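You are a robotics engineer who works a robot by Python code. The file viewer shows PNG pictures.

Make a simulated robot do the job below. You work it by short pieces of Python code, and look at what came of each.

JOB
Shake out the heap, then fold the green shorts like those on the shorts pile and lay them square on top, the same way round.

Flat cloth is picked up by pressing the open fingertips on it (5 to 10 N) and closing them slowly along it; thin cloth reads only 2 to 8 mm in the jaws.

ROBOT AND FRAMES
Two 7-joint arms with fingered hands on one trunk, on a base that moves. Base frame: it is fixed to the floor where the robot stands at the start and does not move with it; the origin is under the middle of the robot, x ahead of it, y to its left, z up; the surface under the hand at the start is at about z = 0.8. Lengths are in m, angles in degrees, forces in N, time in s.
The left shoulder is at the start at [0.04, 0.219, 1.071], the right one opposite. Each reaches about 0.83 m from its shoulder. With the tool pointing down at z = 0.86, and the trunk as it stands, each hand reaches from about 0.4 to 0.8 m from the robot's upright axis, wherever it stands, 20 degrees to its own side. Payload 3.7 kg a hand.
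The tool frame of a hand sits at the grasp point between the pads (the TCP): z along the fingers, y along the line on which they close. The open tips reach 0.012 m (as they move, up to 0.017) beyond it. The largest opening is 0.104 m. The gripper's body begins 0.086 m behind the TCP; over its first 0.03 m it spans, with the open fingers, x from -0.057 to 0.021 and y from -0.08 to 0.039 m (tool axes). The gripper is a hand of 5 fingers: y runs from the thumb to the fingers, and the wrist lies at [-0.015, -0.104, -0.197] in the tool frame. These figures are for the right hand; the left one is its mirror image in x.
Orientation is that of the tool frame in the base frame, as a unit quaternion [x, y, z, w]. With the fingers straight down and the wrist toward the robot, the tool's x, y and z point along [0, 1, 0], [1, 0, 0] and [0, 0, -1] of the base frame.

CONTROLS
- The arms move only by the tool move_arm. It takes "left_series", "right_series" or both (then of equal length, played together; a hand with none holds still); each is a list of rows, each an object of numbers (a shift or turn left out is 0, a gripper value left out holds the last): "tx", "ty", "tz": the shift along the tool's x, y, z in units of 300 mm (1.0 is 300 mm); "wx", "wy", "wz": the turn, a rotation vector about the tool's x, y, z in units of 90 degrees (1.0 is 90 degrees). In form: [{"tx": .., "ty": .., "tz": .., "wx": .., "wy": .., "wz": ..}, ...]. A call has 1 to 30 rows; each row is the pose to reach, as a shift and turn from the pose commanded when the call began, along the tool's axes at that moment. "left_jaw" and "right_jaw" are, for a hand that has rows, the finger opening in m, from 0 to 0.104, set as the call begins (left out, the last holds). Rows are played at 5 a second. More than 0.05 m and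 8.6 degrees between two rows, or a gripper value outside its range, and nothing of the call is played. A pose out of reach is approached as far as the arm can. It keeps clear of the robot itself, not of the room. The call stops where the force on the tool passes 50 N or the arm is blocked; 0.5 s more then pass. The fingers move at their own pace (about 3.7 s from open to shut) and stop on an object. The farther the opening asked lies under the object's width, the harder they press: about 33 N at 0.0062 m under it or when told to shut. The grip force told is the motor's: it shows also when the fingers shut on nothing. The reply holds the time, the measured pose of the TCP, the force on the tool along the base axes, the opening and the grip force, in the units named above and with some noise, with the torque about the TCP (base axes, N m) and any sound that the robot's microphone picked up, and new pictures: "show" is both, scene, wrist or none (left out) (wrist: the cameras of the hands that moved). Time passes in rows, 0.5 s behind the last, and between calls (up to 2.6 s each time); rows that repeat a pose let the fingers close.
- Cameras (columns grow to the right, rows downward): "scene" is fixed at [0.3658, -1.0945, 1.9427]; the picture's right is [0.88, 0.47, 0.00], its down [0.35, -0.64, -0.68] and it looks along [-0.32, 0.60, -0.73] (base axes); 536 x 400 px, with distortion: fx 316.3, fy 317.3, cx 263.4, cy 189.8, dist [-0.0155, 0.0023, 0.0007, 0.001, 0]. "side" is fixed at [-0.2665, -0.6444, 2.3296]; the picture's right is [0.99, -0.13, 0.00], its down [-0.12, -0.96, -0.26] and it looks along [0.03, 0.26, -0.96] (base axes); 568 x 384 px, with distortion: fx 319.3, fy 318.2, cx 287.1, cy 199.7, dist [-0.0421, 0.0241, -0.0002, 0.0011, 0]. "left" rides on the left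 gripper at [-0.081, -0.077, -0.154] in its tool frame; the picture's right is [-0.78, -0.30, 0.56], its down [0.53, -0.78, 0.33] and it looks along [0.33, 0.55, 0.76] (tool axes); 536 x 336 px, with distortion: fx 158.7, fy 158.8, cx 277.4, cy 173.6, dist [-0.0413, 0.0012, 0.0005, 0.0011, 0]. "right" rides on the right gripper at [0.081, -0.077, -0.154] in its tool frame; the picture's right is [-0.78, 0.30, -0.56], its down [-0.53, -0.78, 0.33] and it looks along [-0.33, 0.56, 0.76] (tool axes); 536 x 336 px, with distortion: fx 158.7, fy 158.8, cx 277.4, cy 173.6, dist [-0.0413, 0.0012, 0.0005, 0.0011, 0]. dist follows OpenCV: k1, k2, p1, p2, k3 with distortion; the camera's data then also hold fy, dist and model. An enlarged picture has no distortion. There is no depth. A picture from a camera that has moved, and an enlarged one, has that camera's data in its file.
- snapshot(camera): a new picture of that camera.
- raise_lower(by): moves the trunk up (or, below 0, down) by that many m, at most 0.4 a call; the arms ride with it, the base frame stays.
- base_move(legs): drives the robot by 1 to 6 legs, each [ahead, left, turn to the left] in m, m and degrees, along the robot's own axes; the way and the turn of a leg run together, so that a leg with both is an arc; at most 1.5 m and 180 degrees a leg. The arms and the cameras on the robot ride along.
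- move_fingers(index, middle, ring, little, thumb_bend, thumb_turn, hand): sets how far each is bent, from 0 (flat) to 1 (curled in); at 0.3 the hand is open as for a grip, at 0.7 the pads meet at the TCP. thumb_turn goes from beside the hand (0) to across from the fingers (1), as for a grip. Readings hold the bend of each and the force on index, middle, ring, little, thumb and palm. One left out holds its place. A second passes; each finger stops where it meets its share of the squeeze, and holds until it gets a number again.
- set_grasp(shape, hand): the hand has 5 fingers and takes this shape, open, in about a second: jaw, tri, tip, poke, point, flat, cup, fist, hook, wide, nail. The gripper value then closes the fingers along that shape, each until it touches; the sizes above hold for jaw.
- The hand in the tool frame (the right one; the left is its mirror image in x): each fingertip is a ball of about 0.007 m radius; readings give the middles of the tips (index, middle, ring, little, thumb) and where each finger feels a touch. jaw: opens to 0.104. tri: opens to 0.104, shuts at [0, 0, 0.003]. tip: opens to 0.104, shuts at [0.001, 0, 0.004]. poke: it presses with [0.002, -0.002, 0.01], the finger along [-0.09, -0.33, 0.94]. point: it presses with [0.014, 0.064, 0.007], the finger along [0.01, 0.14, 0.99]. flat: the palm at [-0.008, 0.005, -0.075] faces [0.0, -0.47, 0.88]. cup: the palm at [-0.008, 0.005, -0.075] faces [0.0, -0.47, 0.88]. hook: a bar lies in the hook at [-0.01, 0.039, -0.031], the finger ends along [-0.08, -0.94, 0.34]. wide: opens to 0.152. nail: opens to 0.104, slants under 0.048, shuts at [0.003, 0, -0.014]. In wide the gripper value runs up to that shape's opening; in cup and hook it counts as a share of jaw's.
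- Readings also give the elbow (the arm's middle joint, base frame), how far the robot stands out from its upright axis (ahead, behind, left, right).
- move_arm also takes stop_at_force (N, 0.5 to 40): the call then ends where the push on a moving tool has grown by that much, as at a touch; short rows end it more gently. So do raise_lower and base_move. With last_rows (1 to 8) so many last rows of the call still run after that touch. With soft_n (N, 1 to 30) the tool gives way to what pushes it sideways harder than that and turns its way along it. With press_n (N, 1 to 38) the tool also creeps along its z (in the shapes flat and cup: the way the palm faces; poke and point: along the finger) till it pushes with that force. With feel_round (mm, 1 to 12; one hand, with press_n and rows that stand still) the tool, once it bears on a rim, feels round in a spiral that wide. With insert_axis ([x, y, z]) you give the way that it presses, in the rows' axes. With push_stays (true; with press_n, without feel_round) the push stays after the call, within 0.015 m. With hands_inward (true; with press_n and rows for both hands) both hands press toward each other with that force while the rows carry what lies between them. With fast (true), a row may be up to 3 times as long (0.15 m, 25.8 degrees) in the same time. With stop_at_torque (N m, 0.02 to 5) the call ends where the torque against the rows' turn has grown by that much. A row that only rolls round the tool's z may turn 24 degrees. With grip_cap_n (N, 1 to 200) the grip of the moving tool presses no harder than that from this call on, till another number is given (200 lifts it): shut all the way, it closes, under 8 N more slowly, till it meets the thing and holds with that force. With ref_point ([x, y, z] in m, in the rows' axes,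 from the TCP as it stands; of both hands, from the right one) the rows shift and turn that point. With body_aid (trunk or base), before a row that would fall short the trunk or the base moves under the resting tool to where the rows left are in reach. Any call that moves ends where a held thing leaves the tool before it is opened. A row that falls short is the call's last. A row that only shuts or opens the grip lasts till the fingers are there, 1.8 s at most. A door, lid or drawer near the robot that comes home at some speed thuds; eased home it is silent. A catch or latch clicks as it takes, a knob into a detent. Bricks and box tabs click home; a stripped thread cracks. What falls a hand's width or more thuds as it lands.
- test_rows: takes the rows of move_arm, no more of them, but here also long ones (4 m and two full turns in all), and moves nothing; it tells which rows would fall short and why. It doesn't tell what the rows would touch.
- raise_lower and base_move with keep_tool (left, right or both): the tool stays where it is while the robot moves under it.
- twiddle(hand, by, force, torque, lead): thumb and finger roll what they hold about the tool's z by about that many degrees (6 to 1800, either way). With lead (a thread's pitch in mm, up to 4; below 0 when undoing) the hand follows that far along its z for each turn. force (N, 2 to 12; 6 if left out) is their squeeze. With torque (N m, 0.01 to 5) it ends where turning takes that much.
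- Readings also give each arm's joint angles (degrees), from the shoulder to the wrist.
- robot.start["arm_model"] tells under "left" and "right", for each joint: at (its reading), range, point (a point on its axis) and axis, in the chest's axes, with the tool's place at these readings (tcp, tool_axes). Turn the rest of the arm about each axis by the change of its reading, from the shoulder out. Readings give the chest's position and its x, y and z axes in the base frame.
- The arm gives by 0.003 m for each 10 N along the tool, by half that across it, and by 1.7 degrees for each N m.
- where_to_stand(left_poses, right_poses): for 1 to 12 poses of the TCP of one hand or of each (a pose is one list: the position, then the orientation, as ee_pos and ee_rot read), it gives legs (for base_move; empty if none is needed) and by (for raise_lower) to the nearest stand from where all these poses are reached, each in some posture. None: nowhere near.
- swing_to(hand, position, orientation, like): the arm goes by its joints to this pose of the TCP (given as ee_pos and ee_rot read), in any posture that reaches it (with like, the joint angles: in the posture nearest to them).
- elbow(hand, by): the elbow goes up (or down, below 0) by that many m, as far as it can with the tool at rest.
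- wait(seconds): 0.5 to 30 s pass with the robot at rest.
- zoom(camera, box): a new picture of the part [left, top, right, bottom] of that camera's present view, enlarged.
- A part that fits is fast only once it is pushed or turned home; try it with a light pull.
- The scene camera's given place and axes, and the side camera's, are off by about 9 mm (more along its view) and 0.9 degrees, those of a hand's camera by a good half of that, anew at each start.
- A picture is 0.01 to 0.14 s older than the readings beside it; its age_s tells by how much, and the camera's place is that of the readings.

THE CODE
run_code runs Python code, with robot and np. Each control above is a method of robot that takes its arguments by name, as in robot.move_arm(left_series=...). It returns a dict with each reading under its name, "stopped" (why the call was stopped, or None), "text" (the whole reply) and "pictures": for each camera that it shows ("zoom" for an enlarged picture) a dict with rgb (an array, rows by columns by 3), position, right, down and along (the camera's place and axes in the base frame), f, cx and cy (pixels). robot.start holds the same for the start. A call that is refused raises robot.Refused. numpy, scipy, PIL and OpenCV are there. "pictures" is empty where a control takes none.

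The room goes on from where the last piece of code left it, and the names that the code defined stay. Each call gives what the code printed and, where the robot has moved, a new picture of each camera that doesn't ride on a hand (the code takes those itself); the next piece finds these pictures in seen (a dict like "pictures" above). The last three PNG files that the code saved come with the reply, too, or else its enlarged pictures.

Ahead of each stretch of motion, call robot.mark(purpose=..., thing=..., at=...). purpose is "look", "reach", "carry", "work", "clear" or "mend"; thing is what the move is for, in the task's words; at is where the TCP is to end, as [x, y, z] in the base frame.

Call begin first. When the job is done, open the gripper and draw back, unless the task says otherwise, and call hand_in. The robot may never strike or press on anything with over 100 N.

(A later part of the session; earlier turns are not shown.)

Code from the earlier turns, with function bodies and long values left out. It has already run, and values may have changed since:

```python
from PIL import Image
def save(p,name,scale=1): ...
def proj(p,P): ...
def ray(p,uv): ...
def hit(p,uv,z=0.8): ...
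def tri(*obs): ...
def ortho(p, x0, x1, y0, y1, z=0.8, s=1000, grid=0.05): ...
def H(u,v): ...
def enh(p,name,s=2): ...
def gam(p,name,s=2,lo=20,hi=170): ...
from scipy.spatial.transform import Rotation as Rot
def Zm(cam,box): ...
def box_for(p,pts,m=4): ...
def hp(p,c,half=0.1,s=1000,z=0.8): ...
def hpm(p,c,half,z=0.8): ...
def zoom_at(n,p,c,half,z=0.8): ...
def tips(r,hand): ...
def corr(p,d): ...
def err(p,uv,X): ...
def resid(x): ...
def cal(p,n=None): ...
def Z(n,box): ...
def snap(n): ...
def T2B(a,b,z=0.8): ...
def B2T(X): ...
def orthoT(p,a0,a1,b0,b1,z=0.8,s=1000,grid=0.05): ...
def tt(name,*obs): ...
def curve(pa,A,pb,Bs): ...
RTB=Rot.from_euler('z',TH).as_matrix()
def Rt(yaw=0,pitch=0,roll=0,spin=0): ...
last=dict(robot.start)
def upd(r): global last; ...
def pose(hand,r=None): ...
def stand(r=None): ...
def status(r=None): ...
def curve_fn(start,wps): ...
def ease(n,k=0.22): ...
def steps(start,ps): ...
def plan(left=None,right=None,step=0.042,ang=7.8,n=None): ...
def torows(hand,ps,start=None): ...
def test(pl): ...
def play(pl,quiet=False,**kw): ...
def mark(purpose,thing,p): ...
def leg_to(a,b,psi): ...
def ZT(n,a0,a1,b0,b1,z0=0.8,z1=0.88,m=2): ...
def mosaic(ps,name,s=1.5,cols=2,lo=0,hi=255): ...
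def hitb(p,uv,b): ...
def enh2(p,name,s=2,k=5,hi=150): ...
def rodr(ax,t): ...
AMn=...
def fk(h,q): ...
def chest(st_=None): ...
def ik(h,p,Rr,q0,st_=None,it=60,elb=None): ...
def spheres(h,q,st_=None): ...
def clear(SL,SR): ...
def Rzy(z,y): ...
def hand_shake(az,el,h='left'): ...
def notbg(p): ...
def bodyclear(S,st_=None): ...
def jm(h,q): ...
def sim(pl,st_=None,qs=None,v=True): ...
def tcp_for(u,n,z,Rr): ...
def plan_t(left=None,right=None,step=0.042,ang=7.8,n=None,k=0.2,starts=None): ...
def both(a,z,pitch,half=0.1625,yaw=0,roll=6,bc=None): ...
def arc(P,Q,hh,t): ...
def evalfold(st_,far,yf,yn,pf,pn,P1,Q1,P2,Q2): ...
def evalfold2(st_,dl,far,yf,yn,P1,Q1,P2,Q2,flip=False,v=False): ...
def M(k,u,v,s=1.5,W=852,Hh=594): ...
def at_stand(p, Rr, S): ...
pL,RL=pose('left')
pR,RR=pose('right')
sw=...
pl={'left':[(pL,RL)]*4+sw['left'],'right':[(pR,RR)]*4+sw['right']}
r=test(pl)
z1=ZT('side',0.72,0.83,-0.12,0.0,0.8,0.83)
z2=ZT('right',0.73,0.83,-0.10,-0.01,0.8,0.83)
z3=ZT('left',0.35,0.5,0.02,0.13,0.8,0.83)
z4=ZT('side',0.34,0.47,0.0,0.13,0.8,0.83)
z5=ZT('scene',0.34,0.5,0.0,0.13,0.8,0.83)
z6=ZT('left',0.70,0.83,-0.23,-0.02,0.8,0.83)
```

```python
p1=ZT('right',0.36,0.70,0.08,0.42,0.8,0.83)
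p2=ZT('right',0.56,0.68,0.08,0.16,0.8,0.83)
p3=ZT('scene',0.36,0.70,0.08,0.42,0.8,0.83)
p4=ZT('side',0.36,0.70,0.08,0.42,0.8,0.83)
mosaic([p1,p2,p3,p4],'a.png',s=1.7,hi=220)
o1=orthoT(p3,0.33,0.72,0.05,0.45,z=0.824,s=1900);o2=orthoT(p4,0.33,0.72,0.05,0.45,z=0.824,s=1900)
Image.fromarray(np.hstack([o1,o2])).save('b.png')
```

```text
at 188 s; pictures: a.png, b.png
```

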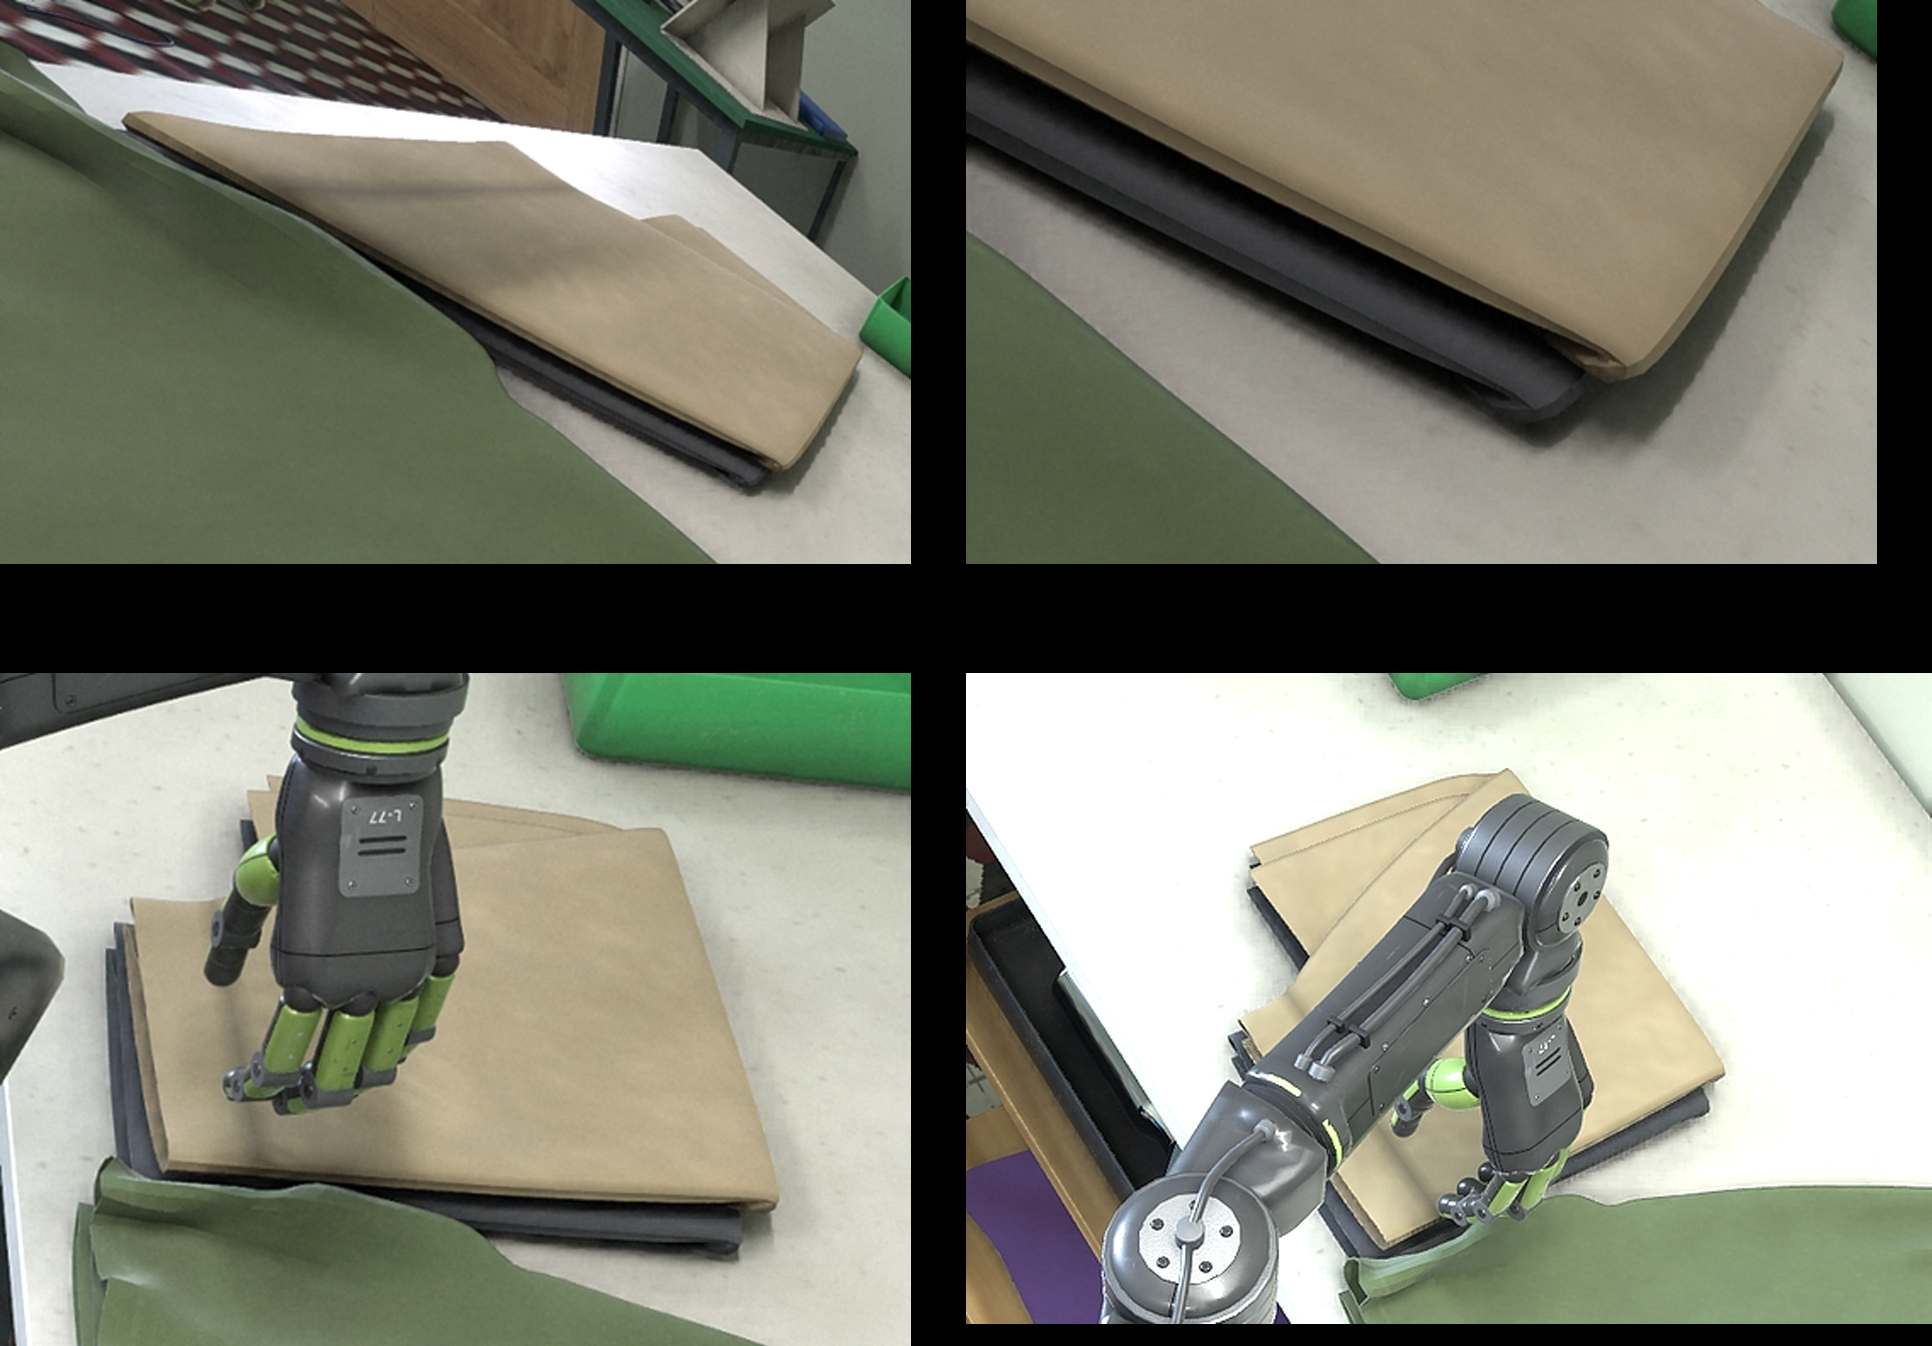

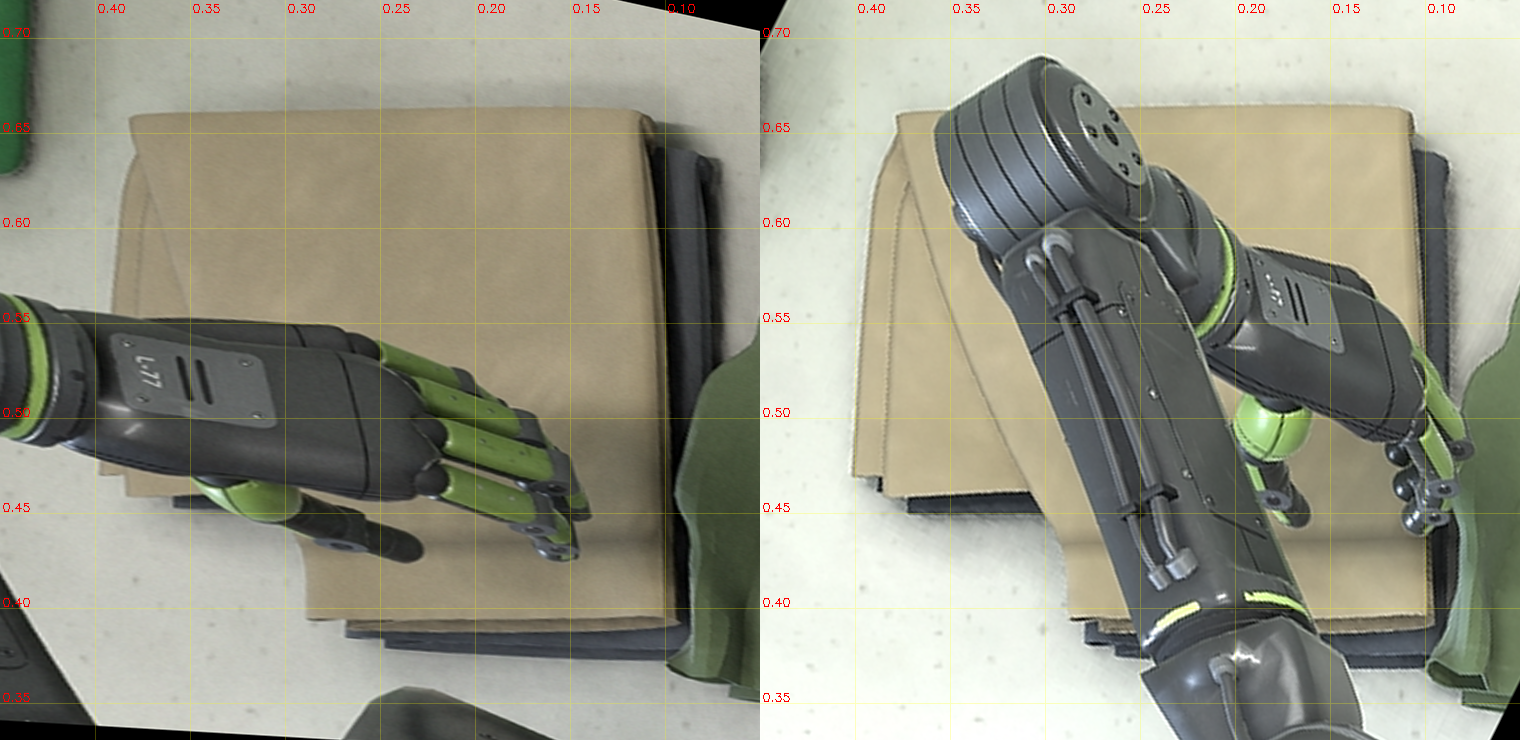

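```python
u1=ZT('scene',0.0,0.55,-0.6,0.45,0.0,0.5)
save(u1,'a.png',2)
def Rl(yaw,lean=0,pitch=0):
    # yaw about vertical, lean about closing axis (+: wrist to the right), pitch about table b axis (+: fingers point away)
    e=lambda ax,d:Rot.from_euler(ax,d,degrees=True).as_matrix()
    return e('y',-pitch)@Rt(yaw,0,lean)
print(Rl(30,8)[:,2].round(2),Rl(-30,-8)[:,2].round(2))
qL0=np.array(last['left_joint angles']);qR0=np.array(last['right_joint angles'])
for S in [(0.10,-0.15,0,1.048),(0.12,-0.15,0,1.048),(0.12,-0.17,3,1.048)]:
    for yw,ln in((30,6),(25,8),(35,5)):
        qL,e1,_=ik('left',(0.79,-0.058,0.811),Rl(-yw,-ln),qL0,S,it=100);qR,e2,_=ik('right',(0.788,-0.189,0.811),Rl(yw,ln),qR0,S,it=100)
        print(S,yw,ln,round(e1,4),round(e2,4),qL.round(),qR.round(),round(clear(spheres('left',qL,S),spheres('right',qR,S)),3))
print(AMn['left']['rg'],AMn['right']['rg'])
```

```text
[-0.07  0.12 -0.99] [-0.07 -0.12 -0.99]
(0.1, -0.15, 0, 1.048) 30 6 0.0 0.0 [ 82.  16. -81.  43.  89. -53.  -5.] [ 67.  -3. -20.  40.  32. -71. -12.] 0.046
(0.1, -0.15, 0, 1.048) 25 8 0.0 0.0 [ 83.  17. -82.  45.  87. -52.   3.] [ 66.  -3. -20.  42.  30. -71.  -6.] 0.04
(0.1, -0.15, 0, 1.048) 35 5 0.0 0.0 [ 82.  15. -79.  39.  91. -55. -13.] [ 69.  -3. -20.  37.  35. -70. -19.] 0.059
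(0.12, -0.15, 0, 1.048) 30 6 0.0 0.0 [ 82.  21. -82.  54.  86. -53.   3.] [ 62.  -1. -21.  51.  31. -75.  -9.] 0.046
(0.12, -0.15, 0, 1.048) 25 8 0.0 0.0 [ 82.  22. -83.  55.  84. -52.  10.] [ 61.  -1. -21.  53.  29. -76.  -3.] 0.04
(0.12, -0.15, 0, 1.048) 35 5 0.0 0.0 [ 82.  20. -80.  51.  88. -54.  -6.] [ 64.  -1. -21.  49.  34. -75. -15.] 0.059
(0.12, -0.17, 3, 1.048) 30 6 0.0 0.0 [ 82.  17. -81.  48.  88. -53.  -3.] [ 61.   0. -21.  55.  30. -77.  -6.] 0.046
(0.12, -0.17, 3, 1.048) 25 8 0.0 0.0 [ 82.  18. -82.  50.  86. -52.   4.] [ 60.   0. -20.  57.  28. -77.  -0.] 0.04
(0.12, -0.17, 3, 1.048) 35 5 0.0 0.0 [ 82.  16. -79.  45.  91. -55. -12.] [ 62.   0. -21.  53.  33. -77. -12.] 0.059
[[ -66.  170.]
 [ -23.  147.]
 [-147.  147.]
 [   2.  144.]
 [-164.  164.]
 [-115.  115.]
 [-172.  172.]] [[ -66.  170.]
 [ -23.  147.]
 [-147.  147.]
 [   2.  144.]
 [-164.  164.]
 [-115.  115.]
 [-172.  172.]]
at 188 s; pictures: a.png
```

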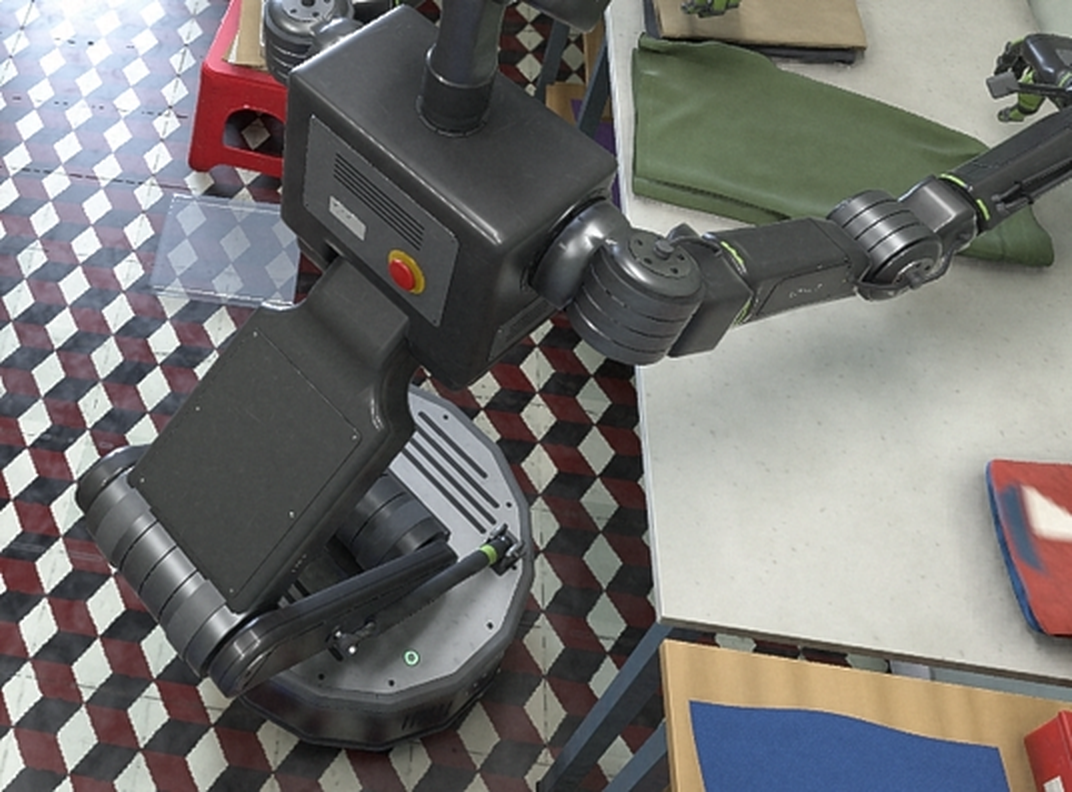

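```python
S1=(0.10,-0.15,0)
RLw=Rl(-30,-6);RRw=Rl(30,6)
gL=at_stand((0.76,-0.052,0.885),RLw,S1);gR=at_stand((0.76,-0.195,0.885),RRw,S1)
print(gL[0],gR[0])
pl=plan_t(left=[(1,)+gL],right=[(1,)+gR],ang=7.0)
sim(pl);r=test(pl)
print(leg_to(*S1))
# feasibility of the fold's end from several stands
for a0 in(0.10,0.03,-0.03,-0.08):
  for pit in(0,20,35):
    S=(a0,-0.17,0,1.048)
    qL,e1,f1=ik('left',(0.43,-0.075,0.835),Rl(-30,-6,pit),[82,40,-81,100,89,-70,30],S,it=100);qR,e2,f2=ik('right',(0.43,-0.205,0.835),Rl(30,6,pit),[67,30,-50,100,50,-80,30],S,it=100)
    SL,SR=spheres('left',qL,S),spheres('right',qR,S)
    print(a0,pit,round(e1,3),round(e2,3),qL.round(),qR.round(),round(clear(SL,SR),3),round(bodyclear(SL,S),3),round(bodyclear(SR,S),3))
```

```text
[0.43326402 0.16643553 0.885     ] [0.53953373 0.07074985 0.885     ]
0 {'left': (0.0, 0), 'right': (0.0, 0)} clr 0.259 0.146 0.179 [  96.    1.  -83.   27.  104. -100.  -93.] [ 73.  17.  -1.  35.  49. -70. -51.]
1 {'left': (0.0, 0), 'right': (0.0, 0)} clr 0.25 0.147 0.177 [ 96.   2. -84.  27. 106. -98. -90.] [ 71.  17.  -3.  38.  49. -71. -48.]
2 {'left': (0.0, 0), 'right': (0.0, 0)} clr 0.238 0.149 0.175 [ 96.   3. -84.  27. 107. -96. -85.] [ 70.  16.  -5.  42.  49. -72. -43.]
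3 {'left': (0.0, 0), 'right': (0.0, 0)} clr 0.225 0.152 0.172 [ 95.   4. -83.  29. 106. -93. -80.] [ 69.  16.  -8.  45.  49. -73. -39.]
4 {'left': (0.0, 0), 'right': (0.0, 0)} clr 0.214 0.156 0.17 [ 94.   6. -81.  31. 106. -91. -74.] [ 68.  16. -10.  48.  48. -73. -34.]
5 {'left': (0.0, 0), 'right': (0.0, 0)} clr 0.203 0.16 0.169 [ 93.   8. -80.  33. 105. -88. -67.] [ 67.  15. -13.  51.  48. -74. -30.]
6 {'left': (0.0, 0), 'right': (0.0, 0)} clr 0.188 0.163 0.168 [ 93.  10. -79.  36. 104. -85. -61.] [ 67.  15. -16.  53.  48. -74. -26.]
7 {'left': (0.0, 0), 'right': (0.0, 0)} clr 0.174 0.167 0.167 [ 92.  12. -77.  39. 102. -82. -54.] [ 67.  15. -20.  54.  49. -75. -22.]
8 {'left': (0.0, 0), 'right': (0.0, 0)} clr 0.16 0.171 0.166 [ 91.  14. -76.  41. 100. -79. -47.] [ 67.  14. -23.  56.  49. -75. -18.]
9 {'left': (0.0, 0), 'right': (0.0, 0)} clr 0.147 0.174 0.165 [ 90.  16. -75.  44.  98. -76. -40.] [ 68.  14. -26.  56.  50. -75. -15.]
10 {'left': (0.0, 0), 'right': (0.0, 0)} clr 0.135 0.177 0.165 [ 89.  17. -74.  47.  96. -73. -33.] [ 69.  14. -30.  57.  50. -75. -11.]
11 {'left': (0.0, 0), 'right': (0.0, 0)} clr 0.123 0.18 0.164 [ 88.  19. -74.  50.  94. -71. -25.] [ 70.  13. -33.  57.  51. -75.  -8.]
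12 {'left': (0.0, 0), 'right': (0.0, 0)} clr 0.112 0.183 0.164 [ 87.  20. -74.  52.  91. -68. -17.] [ 71.  13. -37.  57.  52. -75.  -4.]
13 {'left': (0.0, 0), 'right': (0.0, 0)} clr 0.1 0.185 0.163 [ 87.  22. -74.  55.  88. -66.  -9.] [ 72.  12. -40.  57.  53. -75.  -1.]
14 {'left': (0.0, 0), 'right': (0.0, 0)} clr 0.079 0.186 0.162 [ 86.  23. -74.  57.  85. -64.  -2.] [ 73.  11. -43.  57.  54. -75.   2.]
15 {'left': (0.0, 0), 'right': (0.0, 0)} clr 0.065 0.187 0.162 [ 86.  23. -74.  58.  83. -63.   3.] [ 75.  11. -46.  56.  56. -75.   4.]
16 {'left': (0.0, 0), 'right': (0.0, 0)} clr 0.058 0.188 0.163 [ 85.  23. -74.  59.  81. -63.   5.] [ 76.  11. -49.  56.  58. -74.   5.]
every row is in reach
left fingertips at the last pose, as now bent (base frame): [[0.382, 0.31, 0.882], [0.372, 0.324, 0.88], [0.362, 0.337, 0.881], [0.353, 0.35, 0.892], [0.333, 0.281, 0.881]]
right fingertips at the last pose, as now bent (base frame): [[0.478, 0.269, 0.881], [0.495, 0.271, 0.879], [0.511, 0.273, 0.881], [0.528, 0.278, 0.892], [0.491, 0.215, 0.881]]
[0.1338, 0.2105, -48.0]
0.1 0 0.019 0.0 [ 78.  56. -82. 142.  54. -71.  64.] [ 61.  36. -66. 141.  48. -91.  63.] 0.048 0.115 0.096
0.1 20 0.107 0.059 [ 62.  60. -82. 142.  19. -76.  67.] [ 66.  38. -86. 142.  17. -91.  73.] 0.066 0.115 0.081
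0.1 35 0.138 0.078 [ 41.  61. -80. 142. -13. -76.  61.] [ 17.  29. -60. 142. -17. -85.  32.] 0.087 0.083 0.03
0.03 0 0.0 0.0 [ 80.  53. -83. 130.  60. -65.  54.] [ 60.  35. -61. 127.  50. -85.  51.] 0.045 0.166 0.165
0.03 20 0.0 0.0 [ 66.  55. -79. 142.  27. -67.  61.] [ 51.  36. -64. 138.  22. -84.  51.] 0.045 0.115 0.109
0.03 35 0.033 0.001 [ 52.  56. -78. 142.  -1. -68.  61.] [ 37.  35. -64. 142.  -4. -79.  45.] 0.054 0.098 0.073
-0.03 0 0.0 0.0 [ 81.  48. -83. 117.  64. -61.  45.] [ 61.  32. -59. 114.  52. -81.  42.] 0.045 0.222 0.191
-0.03 20 0.0 0.0 [ 73.  53. -83. 130.  32. -59.  57.] [ 52.  34. -60. 127.  26. -76.  44.] 0.045 0.172 0.159
-0.03 35 0.0 0.0 [ 63.  54. -83. 135.   4. -59.  63.] [ 44.  36. -63. 132.   3. -70.  45.] 0.045 0.138 0.126
-0.08 0 0.0 0.0 [ 81.  44. -82. 105.  68. -59.  37.] [ 62.  28. -57. 103.  53. -78.  34.] 0.045 0.224 0.185
-0.08 20 0.0 0.0 [ 74.  49. -82. 119.  36. -54.  51.] [ 54.  32. -59. 116.  29. -71.  38.] 0.045 0.212 0.186
-0.08 35 0.0 0.0 [ 65.  51. -81. 125.   9. -53.  60.] [ 46.  34. -60. 122.   8. -64.  41.] 0.045 0.182 0.163
at 188 s; pictures: scene, side
```

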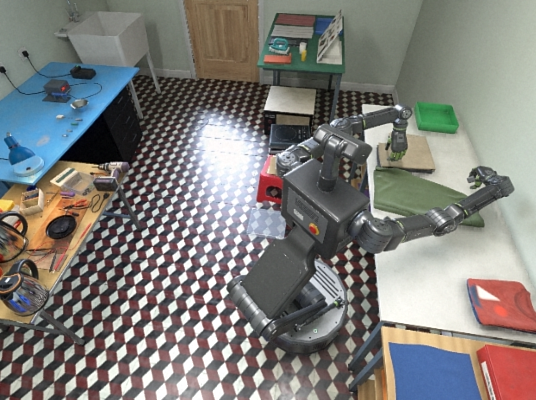

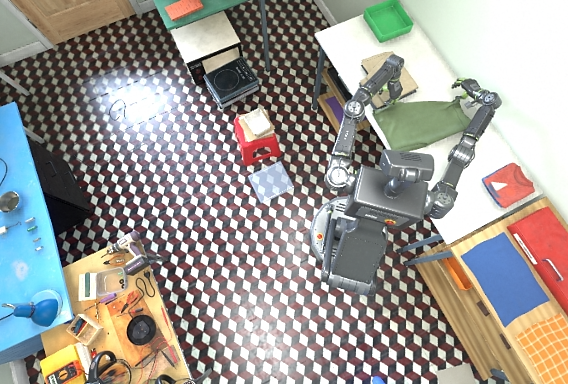

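```python
if 'every row' in r['text']:
    mark('reach','green shorts: waistband',(0.76,-0.052,0.885))
    play(pl,left_jaw=0.05,right_jaw=0.05)
    wA=ZT('side',0.70,0.84,-0.25,0.0,0.8,0.84);wB=ZT('scene',0.70,0.84,-0.25,0.0,0.8,0.84)
    if not last['stopped']:
        upd(robot.base_move(legs=[leg_to(*S1)]));status()
        pl_=snap('left');pr_=snap('right')
        mosaic([wA,wB],'a.png',s=1.7,hi=220)
        mosaic([pl_,pr_],'c.png',s=1.8,hi=200)
```

```text
rows 17
t 192.4 stopped None stand [ 0.064 -0.39  48.   ] chest z 1.0488
  left [0.4333 0.1666 0.8843] z [ 0.03 -0.1  -0.99] y [0.95 0.31 0.  ] F [0.2 0.2 0.3] w 0.0496 g 0.3 ff [0.1, 0.1, 0.1, 0.1, 0.2, 0.0] elbow [0.04 0.09 1.05] q [90.1, 25.1, -83.3, 61.3, 87.8, -58.4, 8.0]
  right [0.5395 0.0719 0.8839] z [-0.1   0.02 -0.99] y [0.21 0.98 0.  ] F [ 0.1 -0.4 -0.3] w 0.0484 g 0.1 ff [0.0, 0.0, 0.1, 0.0, 0.0, 0.0] elbow [ 0.45 -0.28  0.94] q [66.6, -0.5, -19.7, 58.6, 31.6, -85.7, -5.3]
["left joints allow a turn about the tool's z of: [40.0, -90.0]", "right joints allow a turn about the tool's z of: [80.0, -40.0]"]
t 195.1 stopped None stand [ 0.105 -0.151 -0.2  ] chest z 1.049
  left [ 0.7625 -0.0561  0.8847] z [-0.05 -0.09 -0.99] y [ 0.87 -0.5   0.  ] F [0.2 0.2 0.1] w 0.0496 g 0.0 ff [0.1, 0.1, 0.0, 0.0, 0.0, 0.0] elbow [0.44 0.18 1.05] q [90.1, 25.2, -83.3, 61.4, 87.8, -58.4, 8.1]
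  right [ 0.7628 -0.1989  0.8846] z [-0.05  0.09 -1.  ] y [0.87 0.5  0.  ] F [-0.1 -0.4 -0.3] w 0.0484 g 0.1 ff [0.1, 0.0, 0.0, 0.0, 0.0, 0.0] elbow [ 0.44 -0.36  0.94] q [66.6, -0.5, -19.7, 58.7, 31.6, -85.9, -5.2]
at 195 s; pictures: scene, side, a.png, c.png
```

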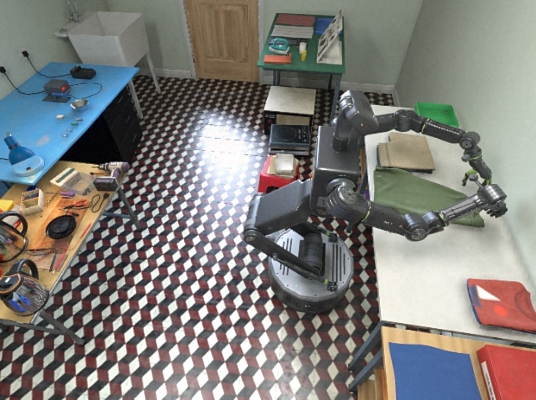

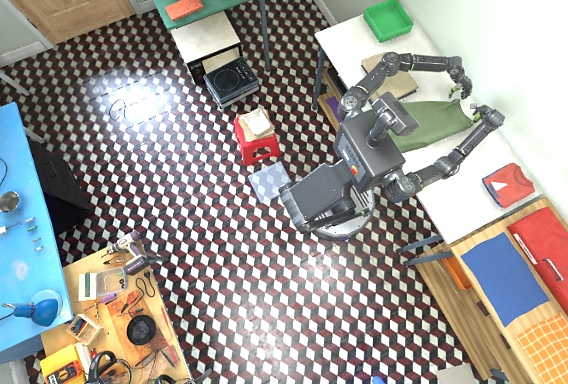

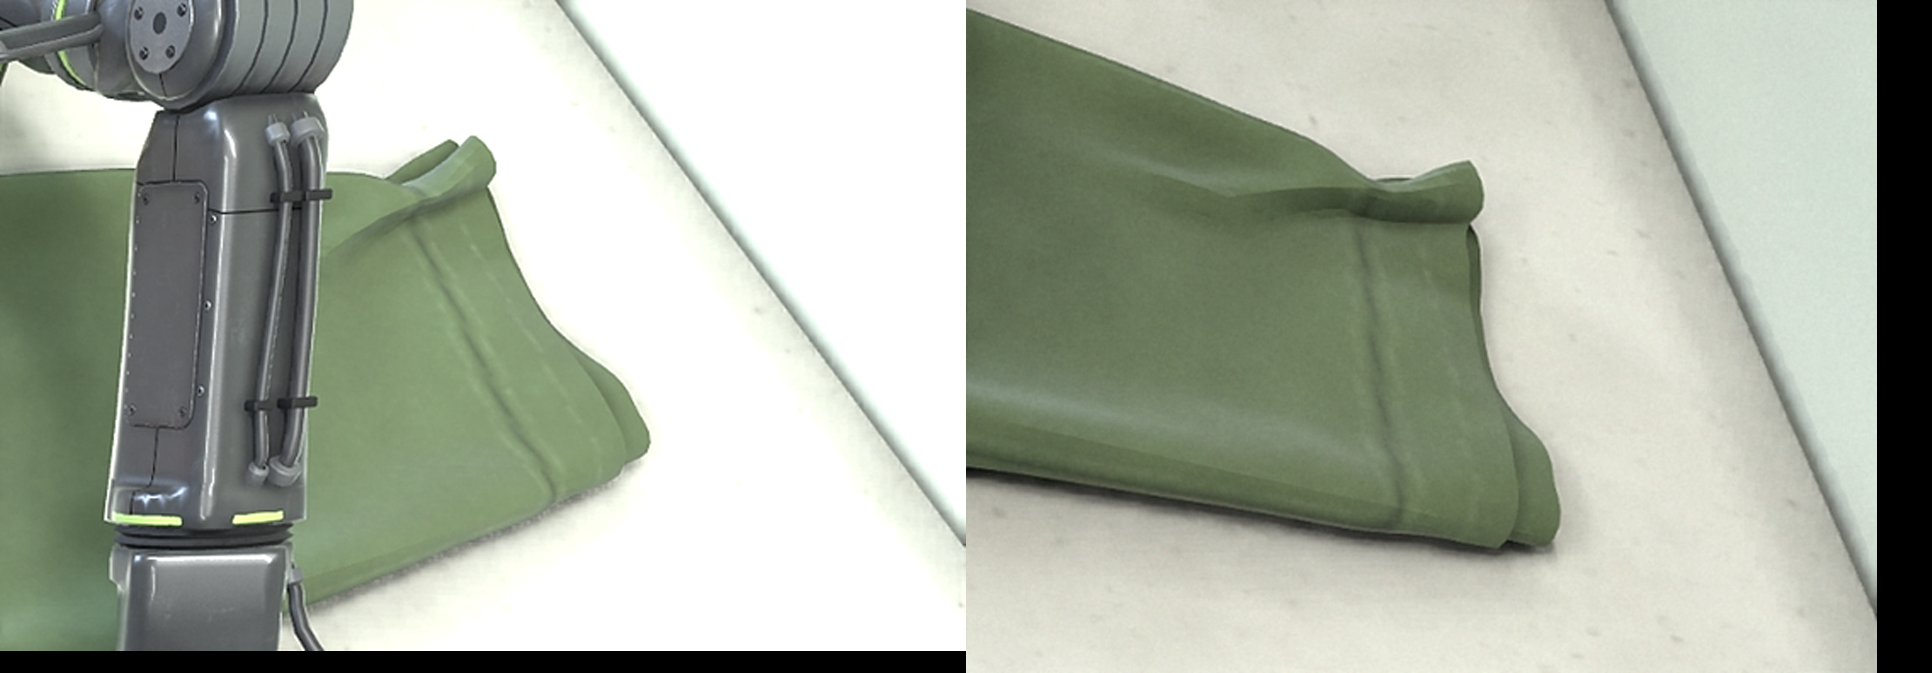

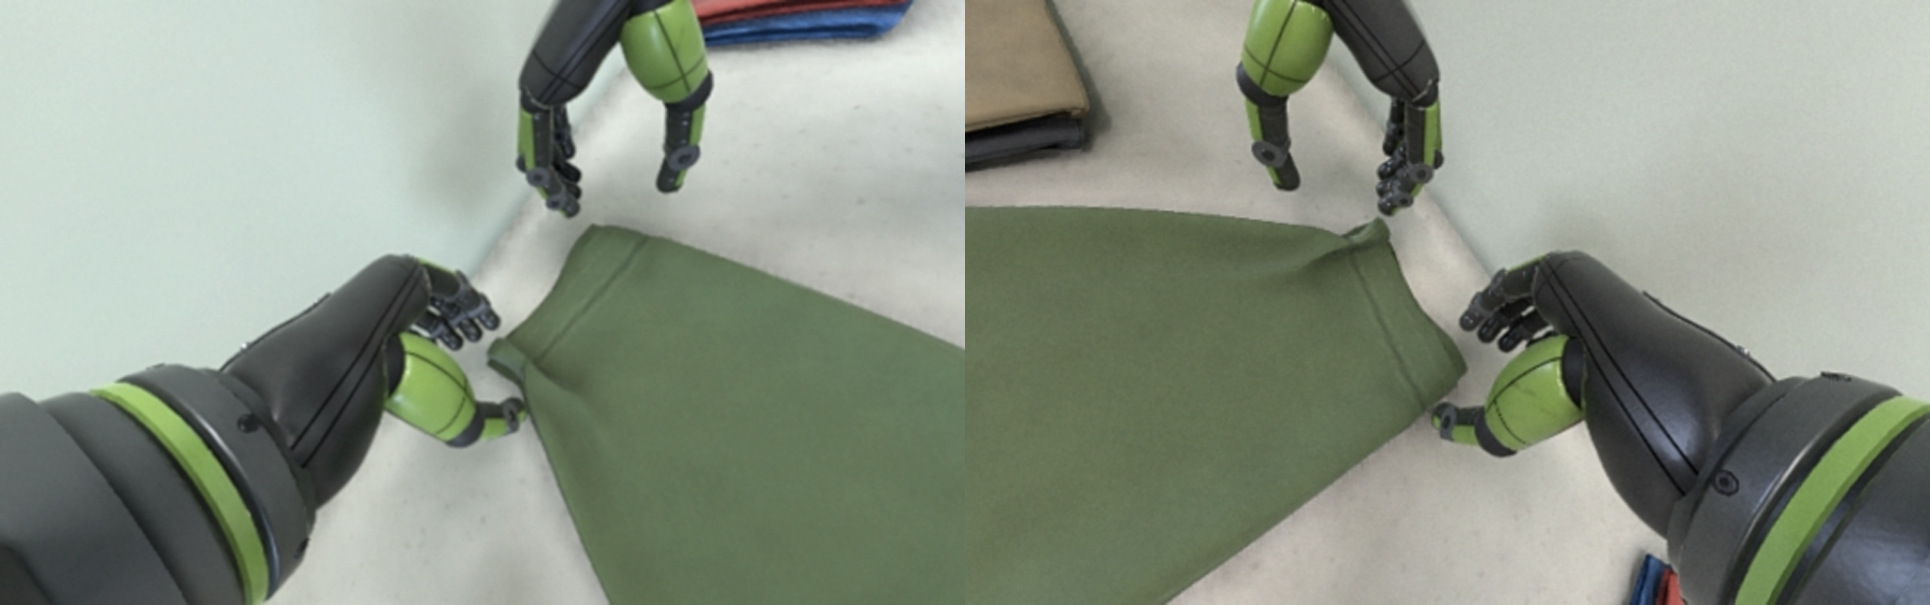

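```python
wC=ZT('left',0.74,0.83,-0.23,-0.02,0.8,0.83);wD=ZT('right',0.74,0.83,-0.23,-0.02,0.8,0.83)
os_=[orthoT(p,0.70,0.85,-0.25,0.01,z=0.808,s=3500,grid=0.02) for p in (wA,wB,wC,wD)]
Image.fromarray(np.vstack([np.hstack(os_[:2]),np.hstack(os_[2:])])).save('a.png')
mosaic([wC,wD],'b.png',s=1.8,hi=200)
```

```text
at 195 s; pictures: a.png, b.png
```

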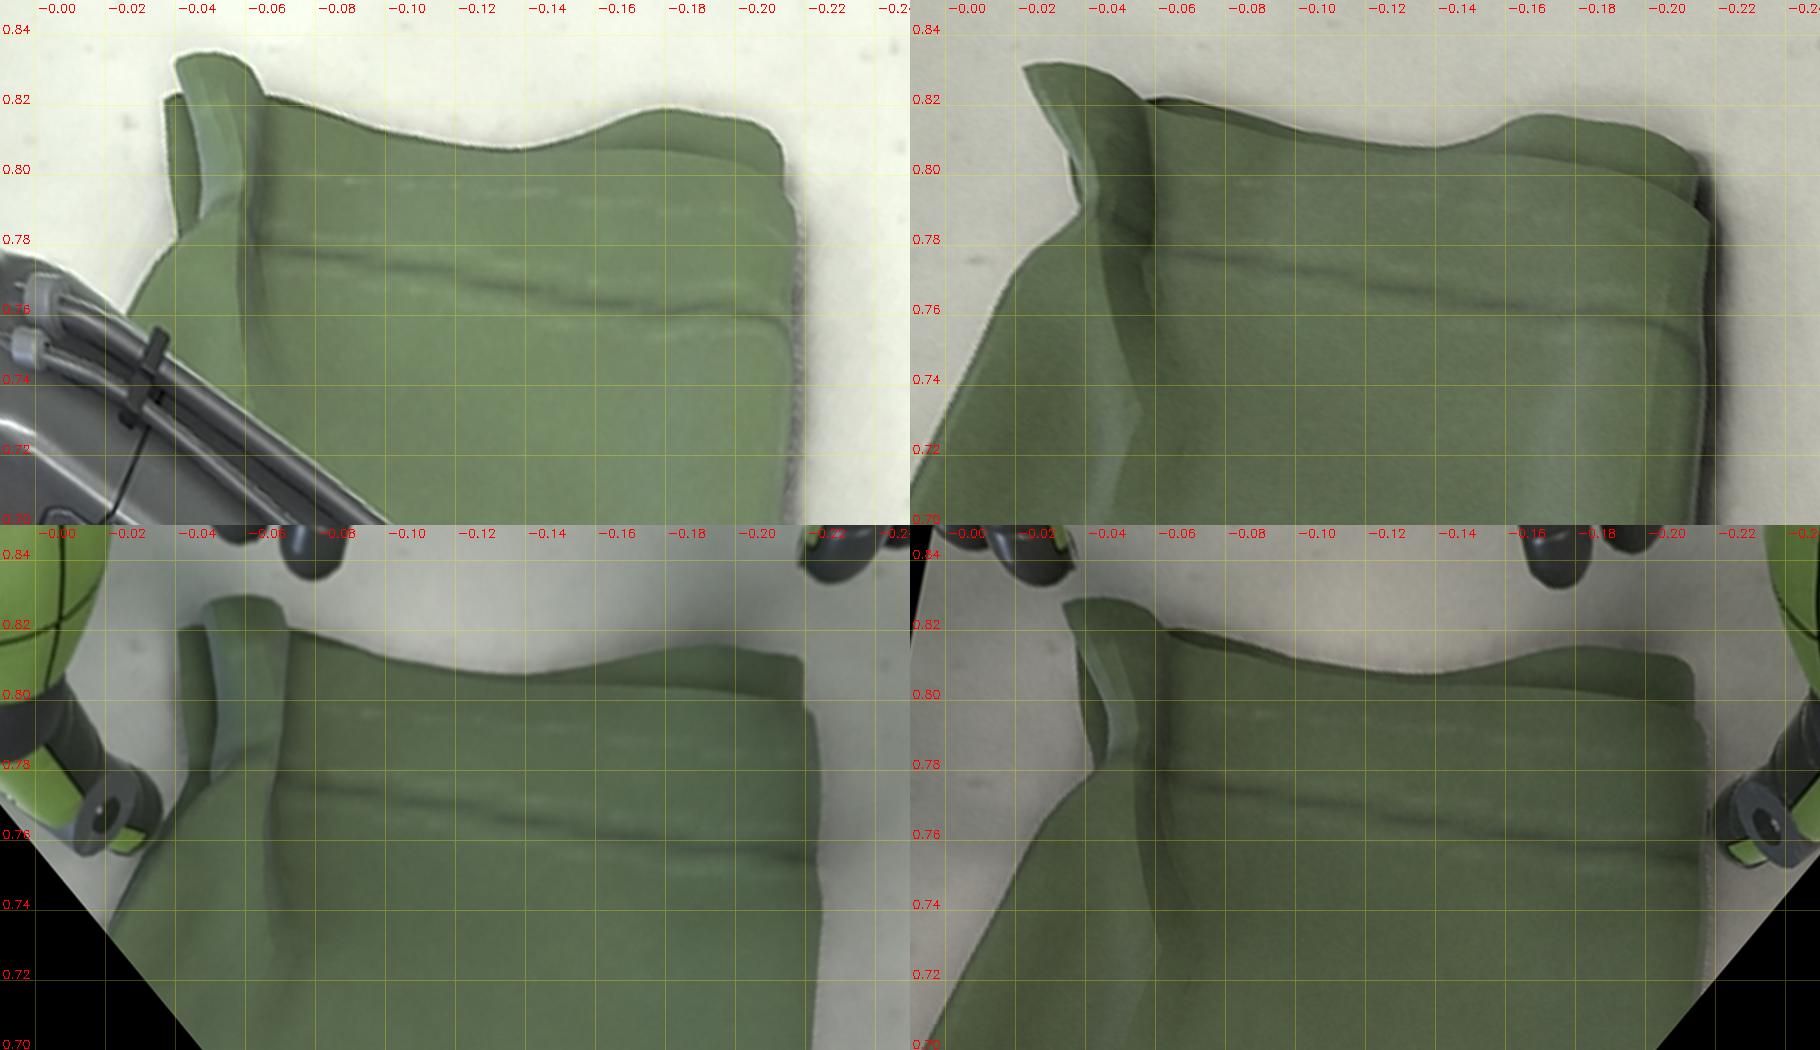

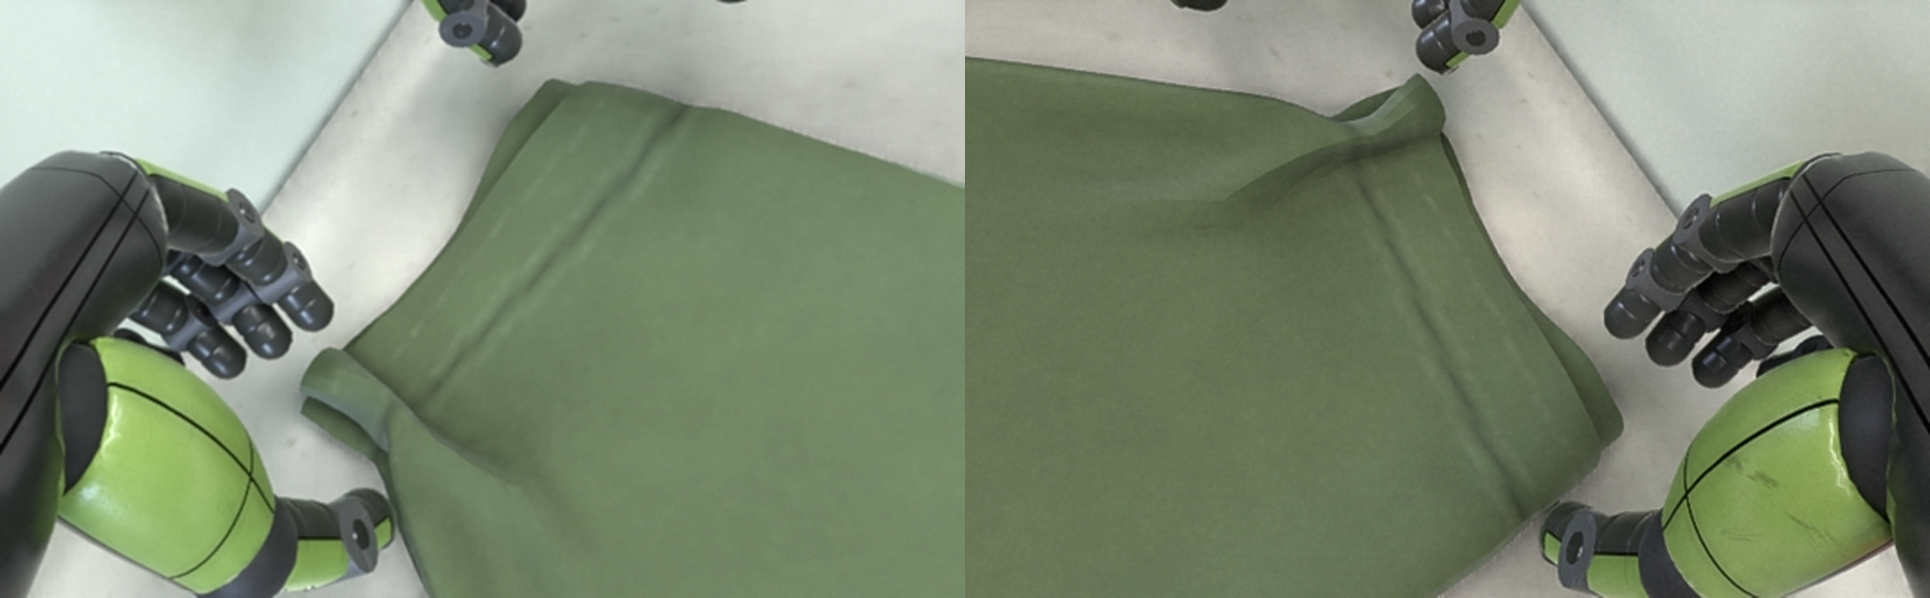

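```python
tL=np.array([0.800,-0.067,0.822]);tR=np.array([0.795,-0.190,0.822])
pl=plan_t(left=[(0.55,tL+[-0.002,0,0.03],RLw),(1,tL,RLw)],right=[(0.55,tR+[-0.002,0,0.03],RRw),(1,tR,RRw)],n=7)
r=test(pl)
if 'every row' in r['text']:
    mark('reach','green shorts: waistband',tL)
    play(pl)
    wC=ZT('left',0.74,0.84,-0.23,-0.02,0.8,0.83);wD=ZT('right',0.74,0.84,-0.23,-0.02,0.8,0.83)
    wA=ZT('side',0.72,0.86,-0.25,0.0,0.8,0.86);wB=ZT('scene',0.72,0.86,-0.25,0.0,0.8,0.86)
    mosaic([wC,wD,wA,wB],'b.png',s=1.7,hi=210)
    for h in('left','right'):print((tips(last,h)@RTB).round(3))
```

```text
every row is in reach
left fingertips at the last pose, as now bent (base frame): [[0.808, 0.186, 0.819], [0.812, 0.202, 0.817], [0.815, 0.218, 0.819], [0.82, 0.233, 0.829], [0.746, 0.204, 0.819]]
right fingertips at the last pose, as now bent (base frame): [[0.831, 0.108, 0.818], [0.843, 0.096, 0.817], [0.856, 0.085, 0.819], [0.87, 0.076, 0.829], [0.793, 0.054, 0.819]]
rows 7
t 197.0 stopped None stand [ 0.105 -0.15  -0.2  ] chest z 1.0489
  left [ 0.801  -0.0668  0.8212] z [-0.05 -0.09 -0.99] y [ 0.87 -0.5   0.  ] F [0.3 0.1 0.6] w 0.0496 g 0.0 ff [0.0, 0.1, 0.1, 0.0, 0.1, 0.1] elbow [0.45 0.13 1.02] q [83.9, 15.3, -81.3, 42.3, 89.1, -53.6, -3.9]
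  right [ 0.7951 -0.1898  0.8212] z [-0.06  0.09 -0.99] y [ 0.87  0.5  -0.  ] F [-0.2 -0.5  0.2] w 0.0484 g 0.1 ff [0.0, 0.0, 0.0, 0.0, 0.0, 0.0] elbow [ 0.45 -0.36  0.96] q [69.4, -1.0, -27.4, 40.7, 38.6, -70.6, -9.4]
["left joints allow a turn about the tool's z of: [10.0, -70.0]", "right joints allow a turn about the tool's z of: [60.0, -20.0]"]
[[ 0.824 -0.088  0.819]
 [ 0.834 -0.073  0.818]
 [ 0.842 -0.06   0.819]
 [ 0.852 -0.046  0.829]
 [ 0.773 -0.05   0.818]]
[[ 0.82  -0.168  0.818]
 [ 0.828 -0.183  0.815]
 [ 0.838 -0.199  0.818]
 [ 0.846 -0.211  0.828]
 [ 0.766 -0.206  0.818]]
at 197 s; pictures: scene, side, b.png
```

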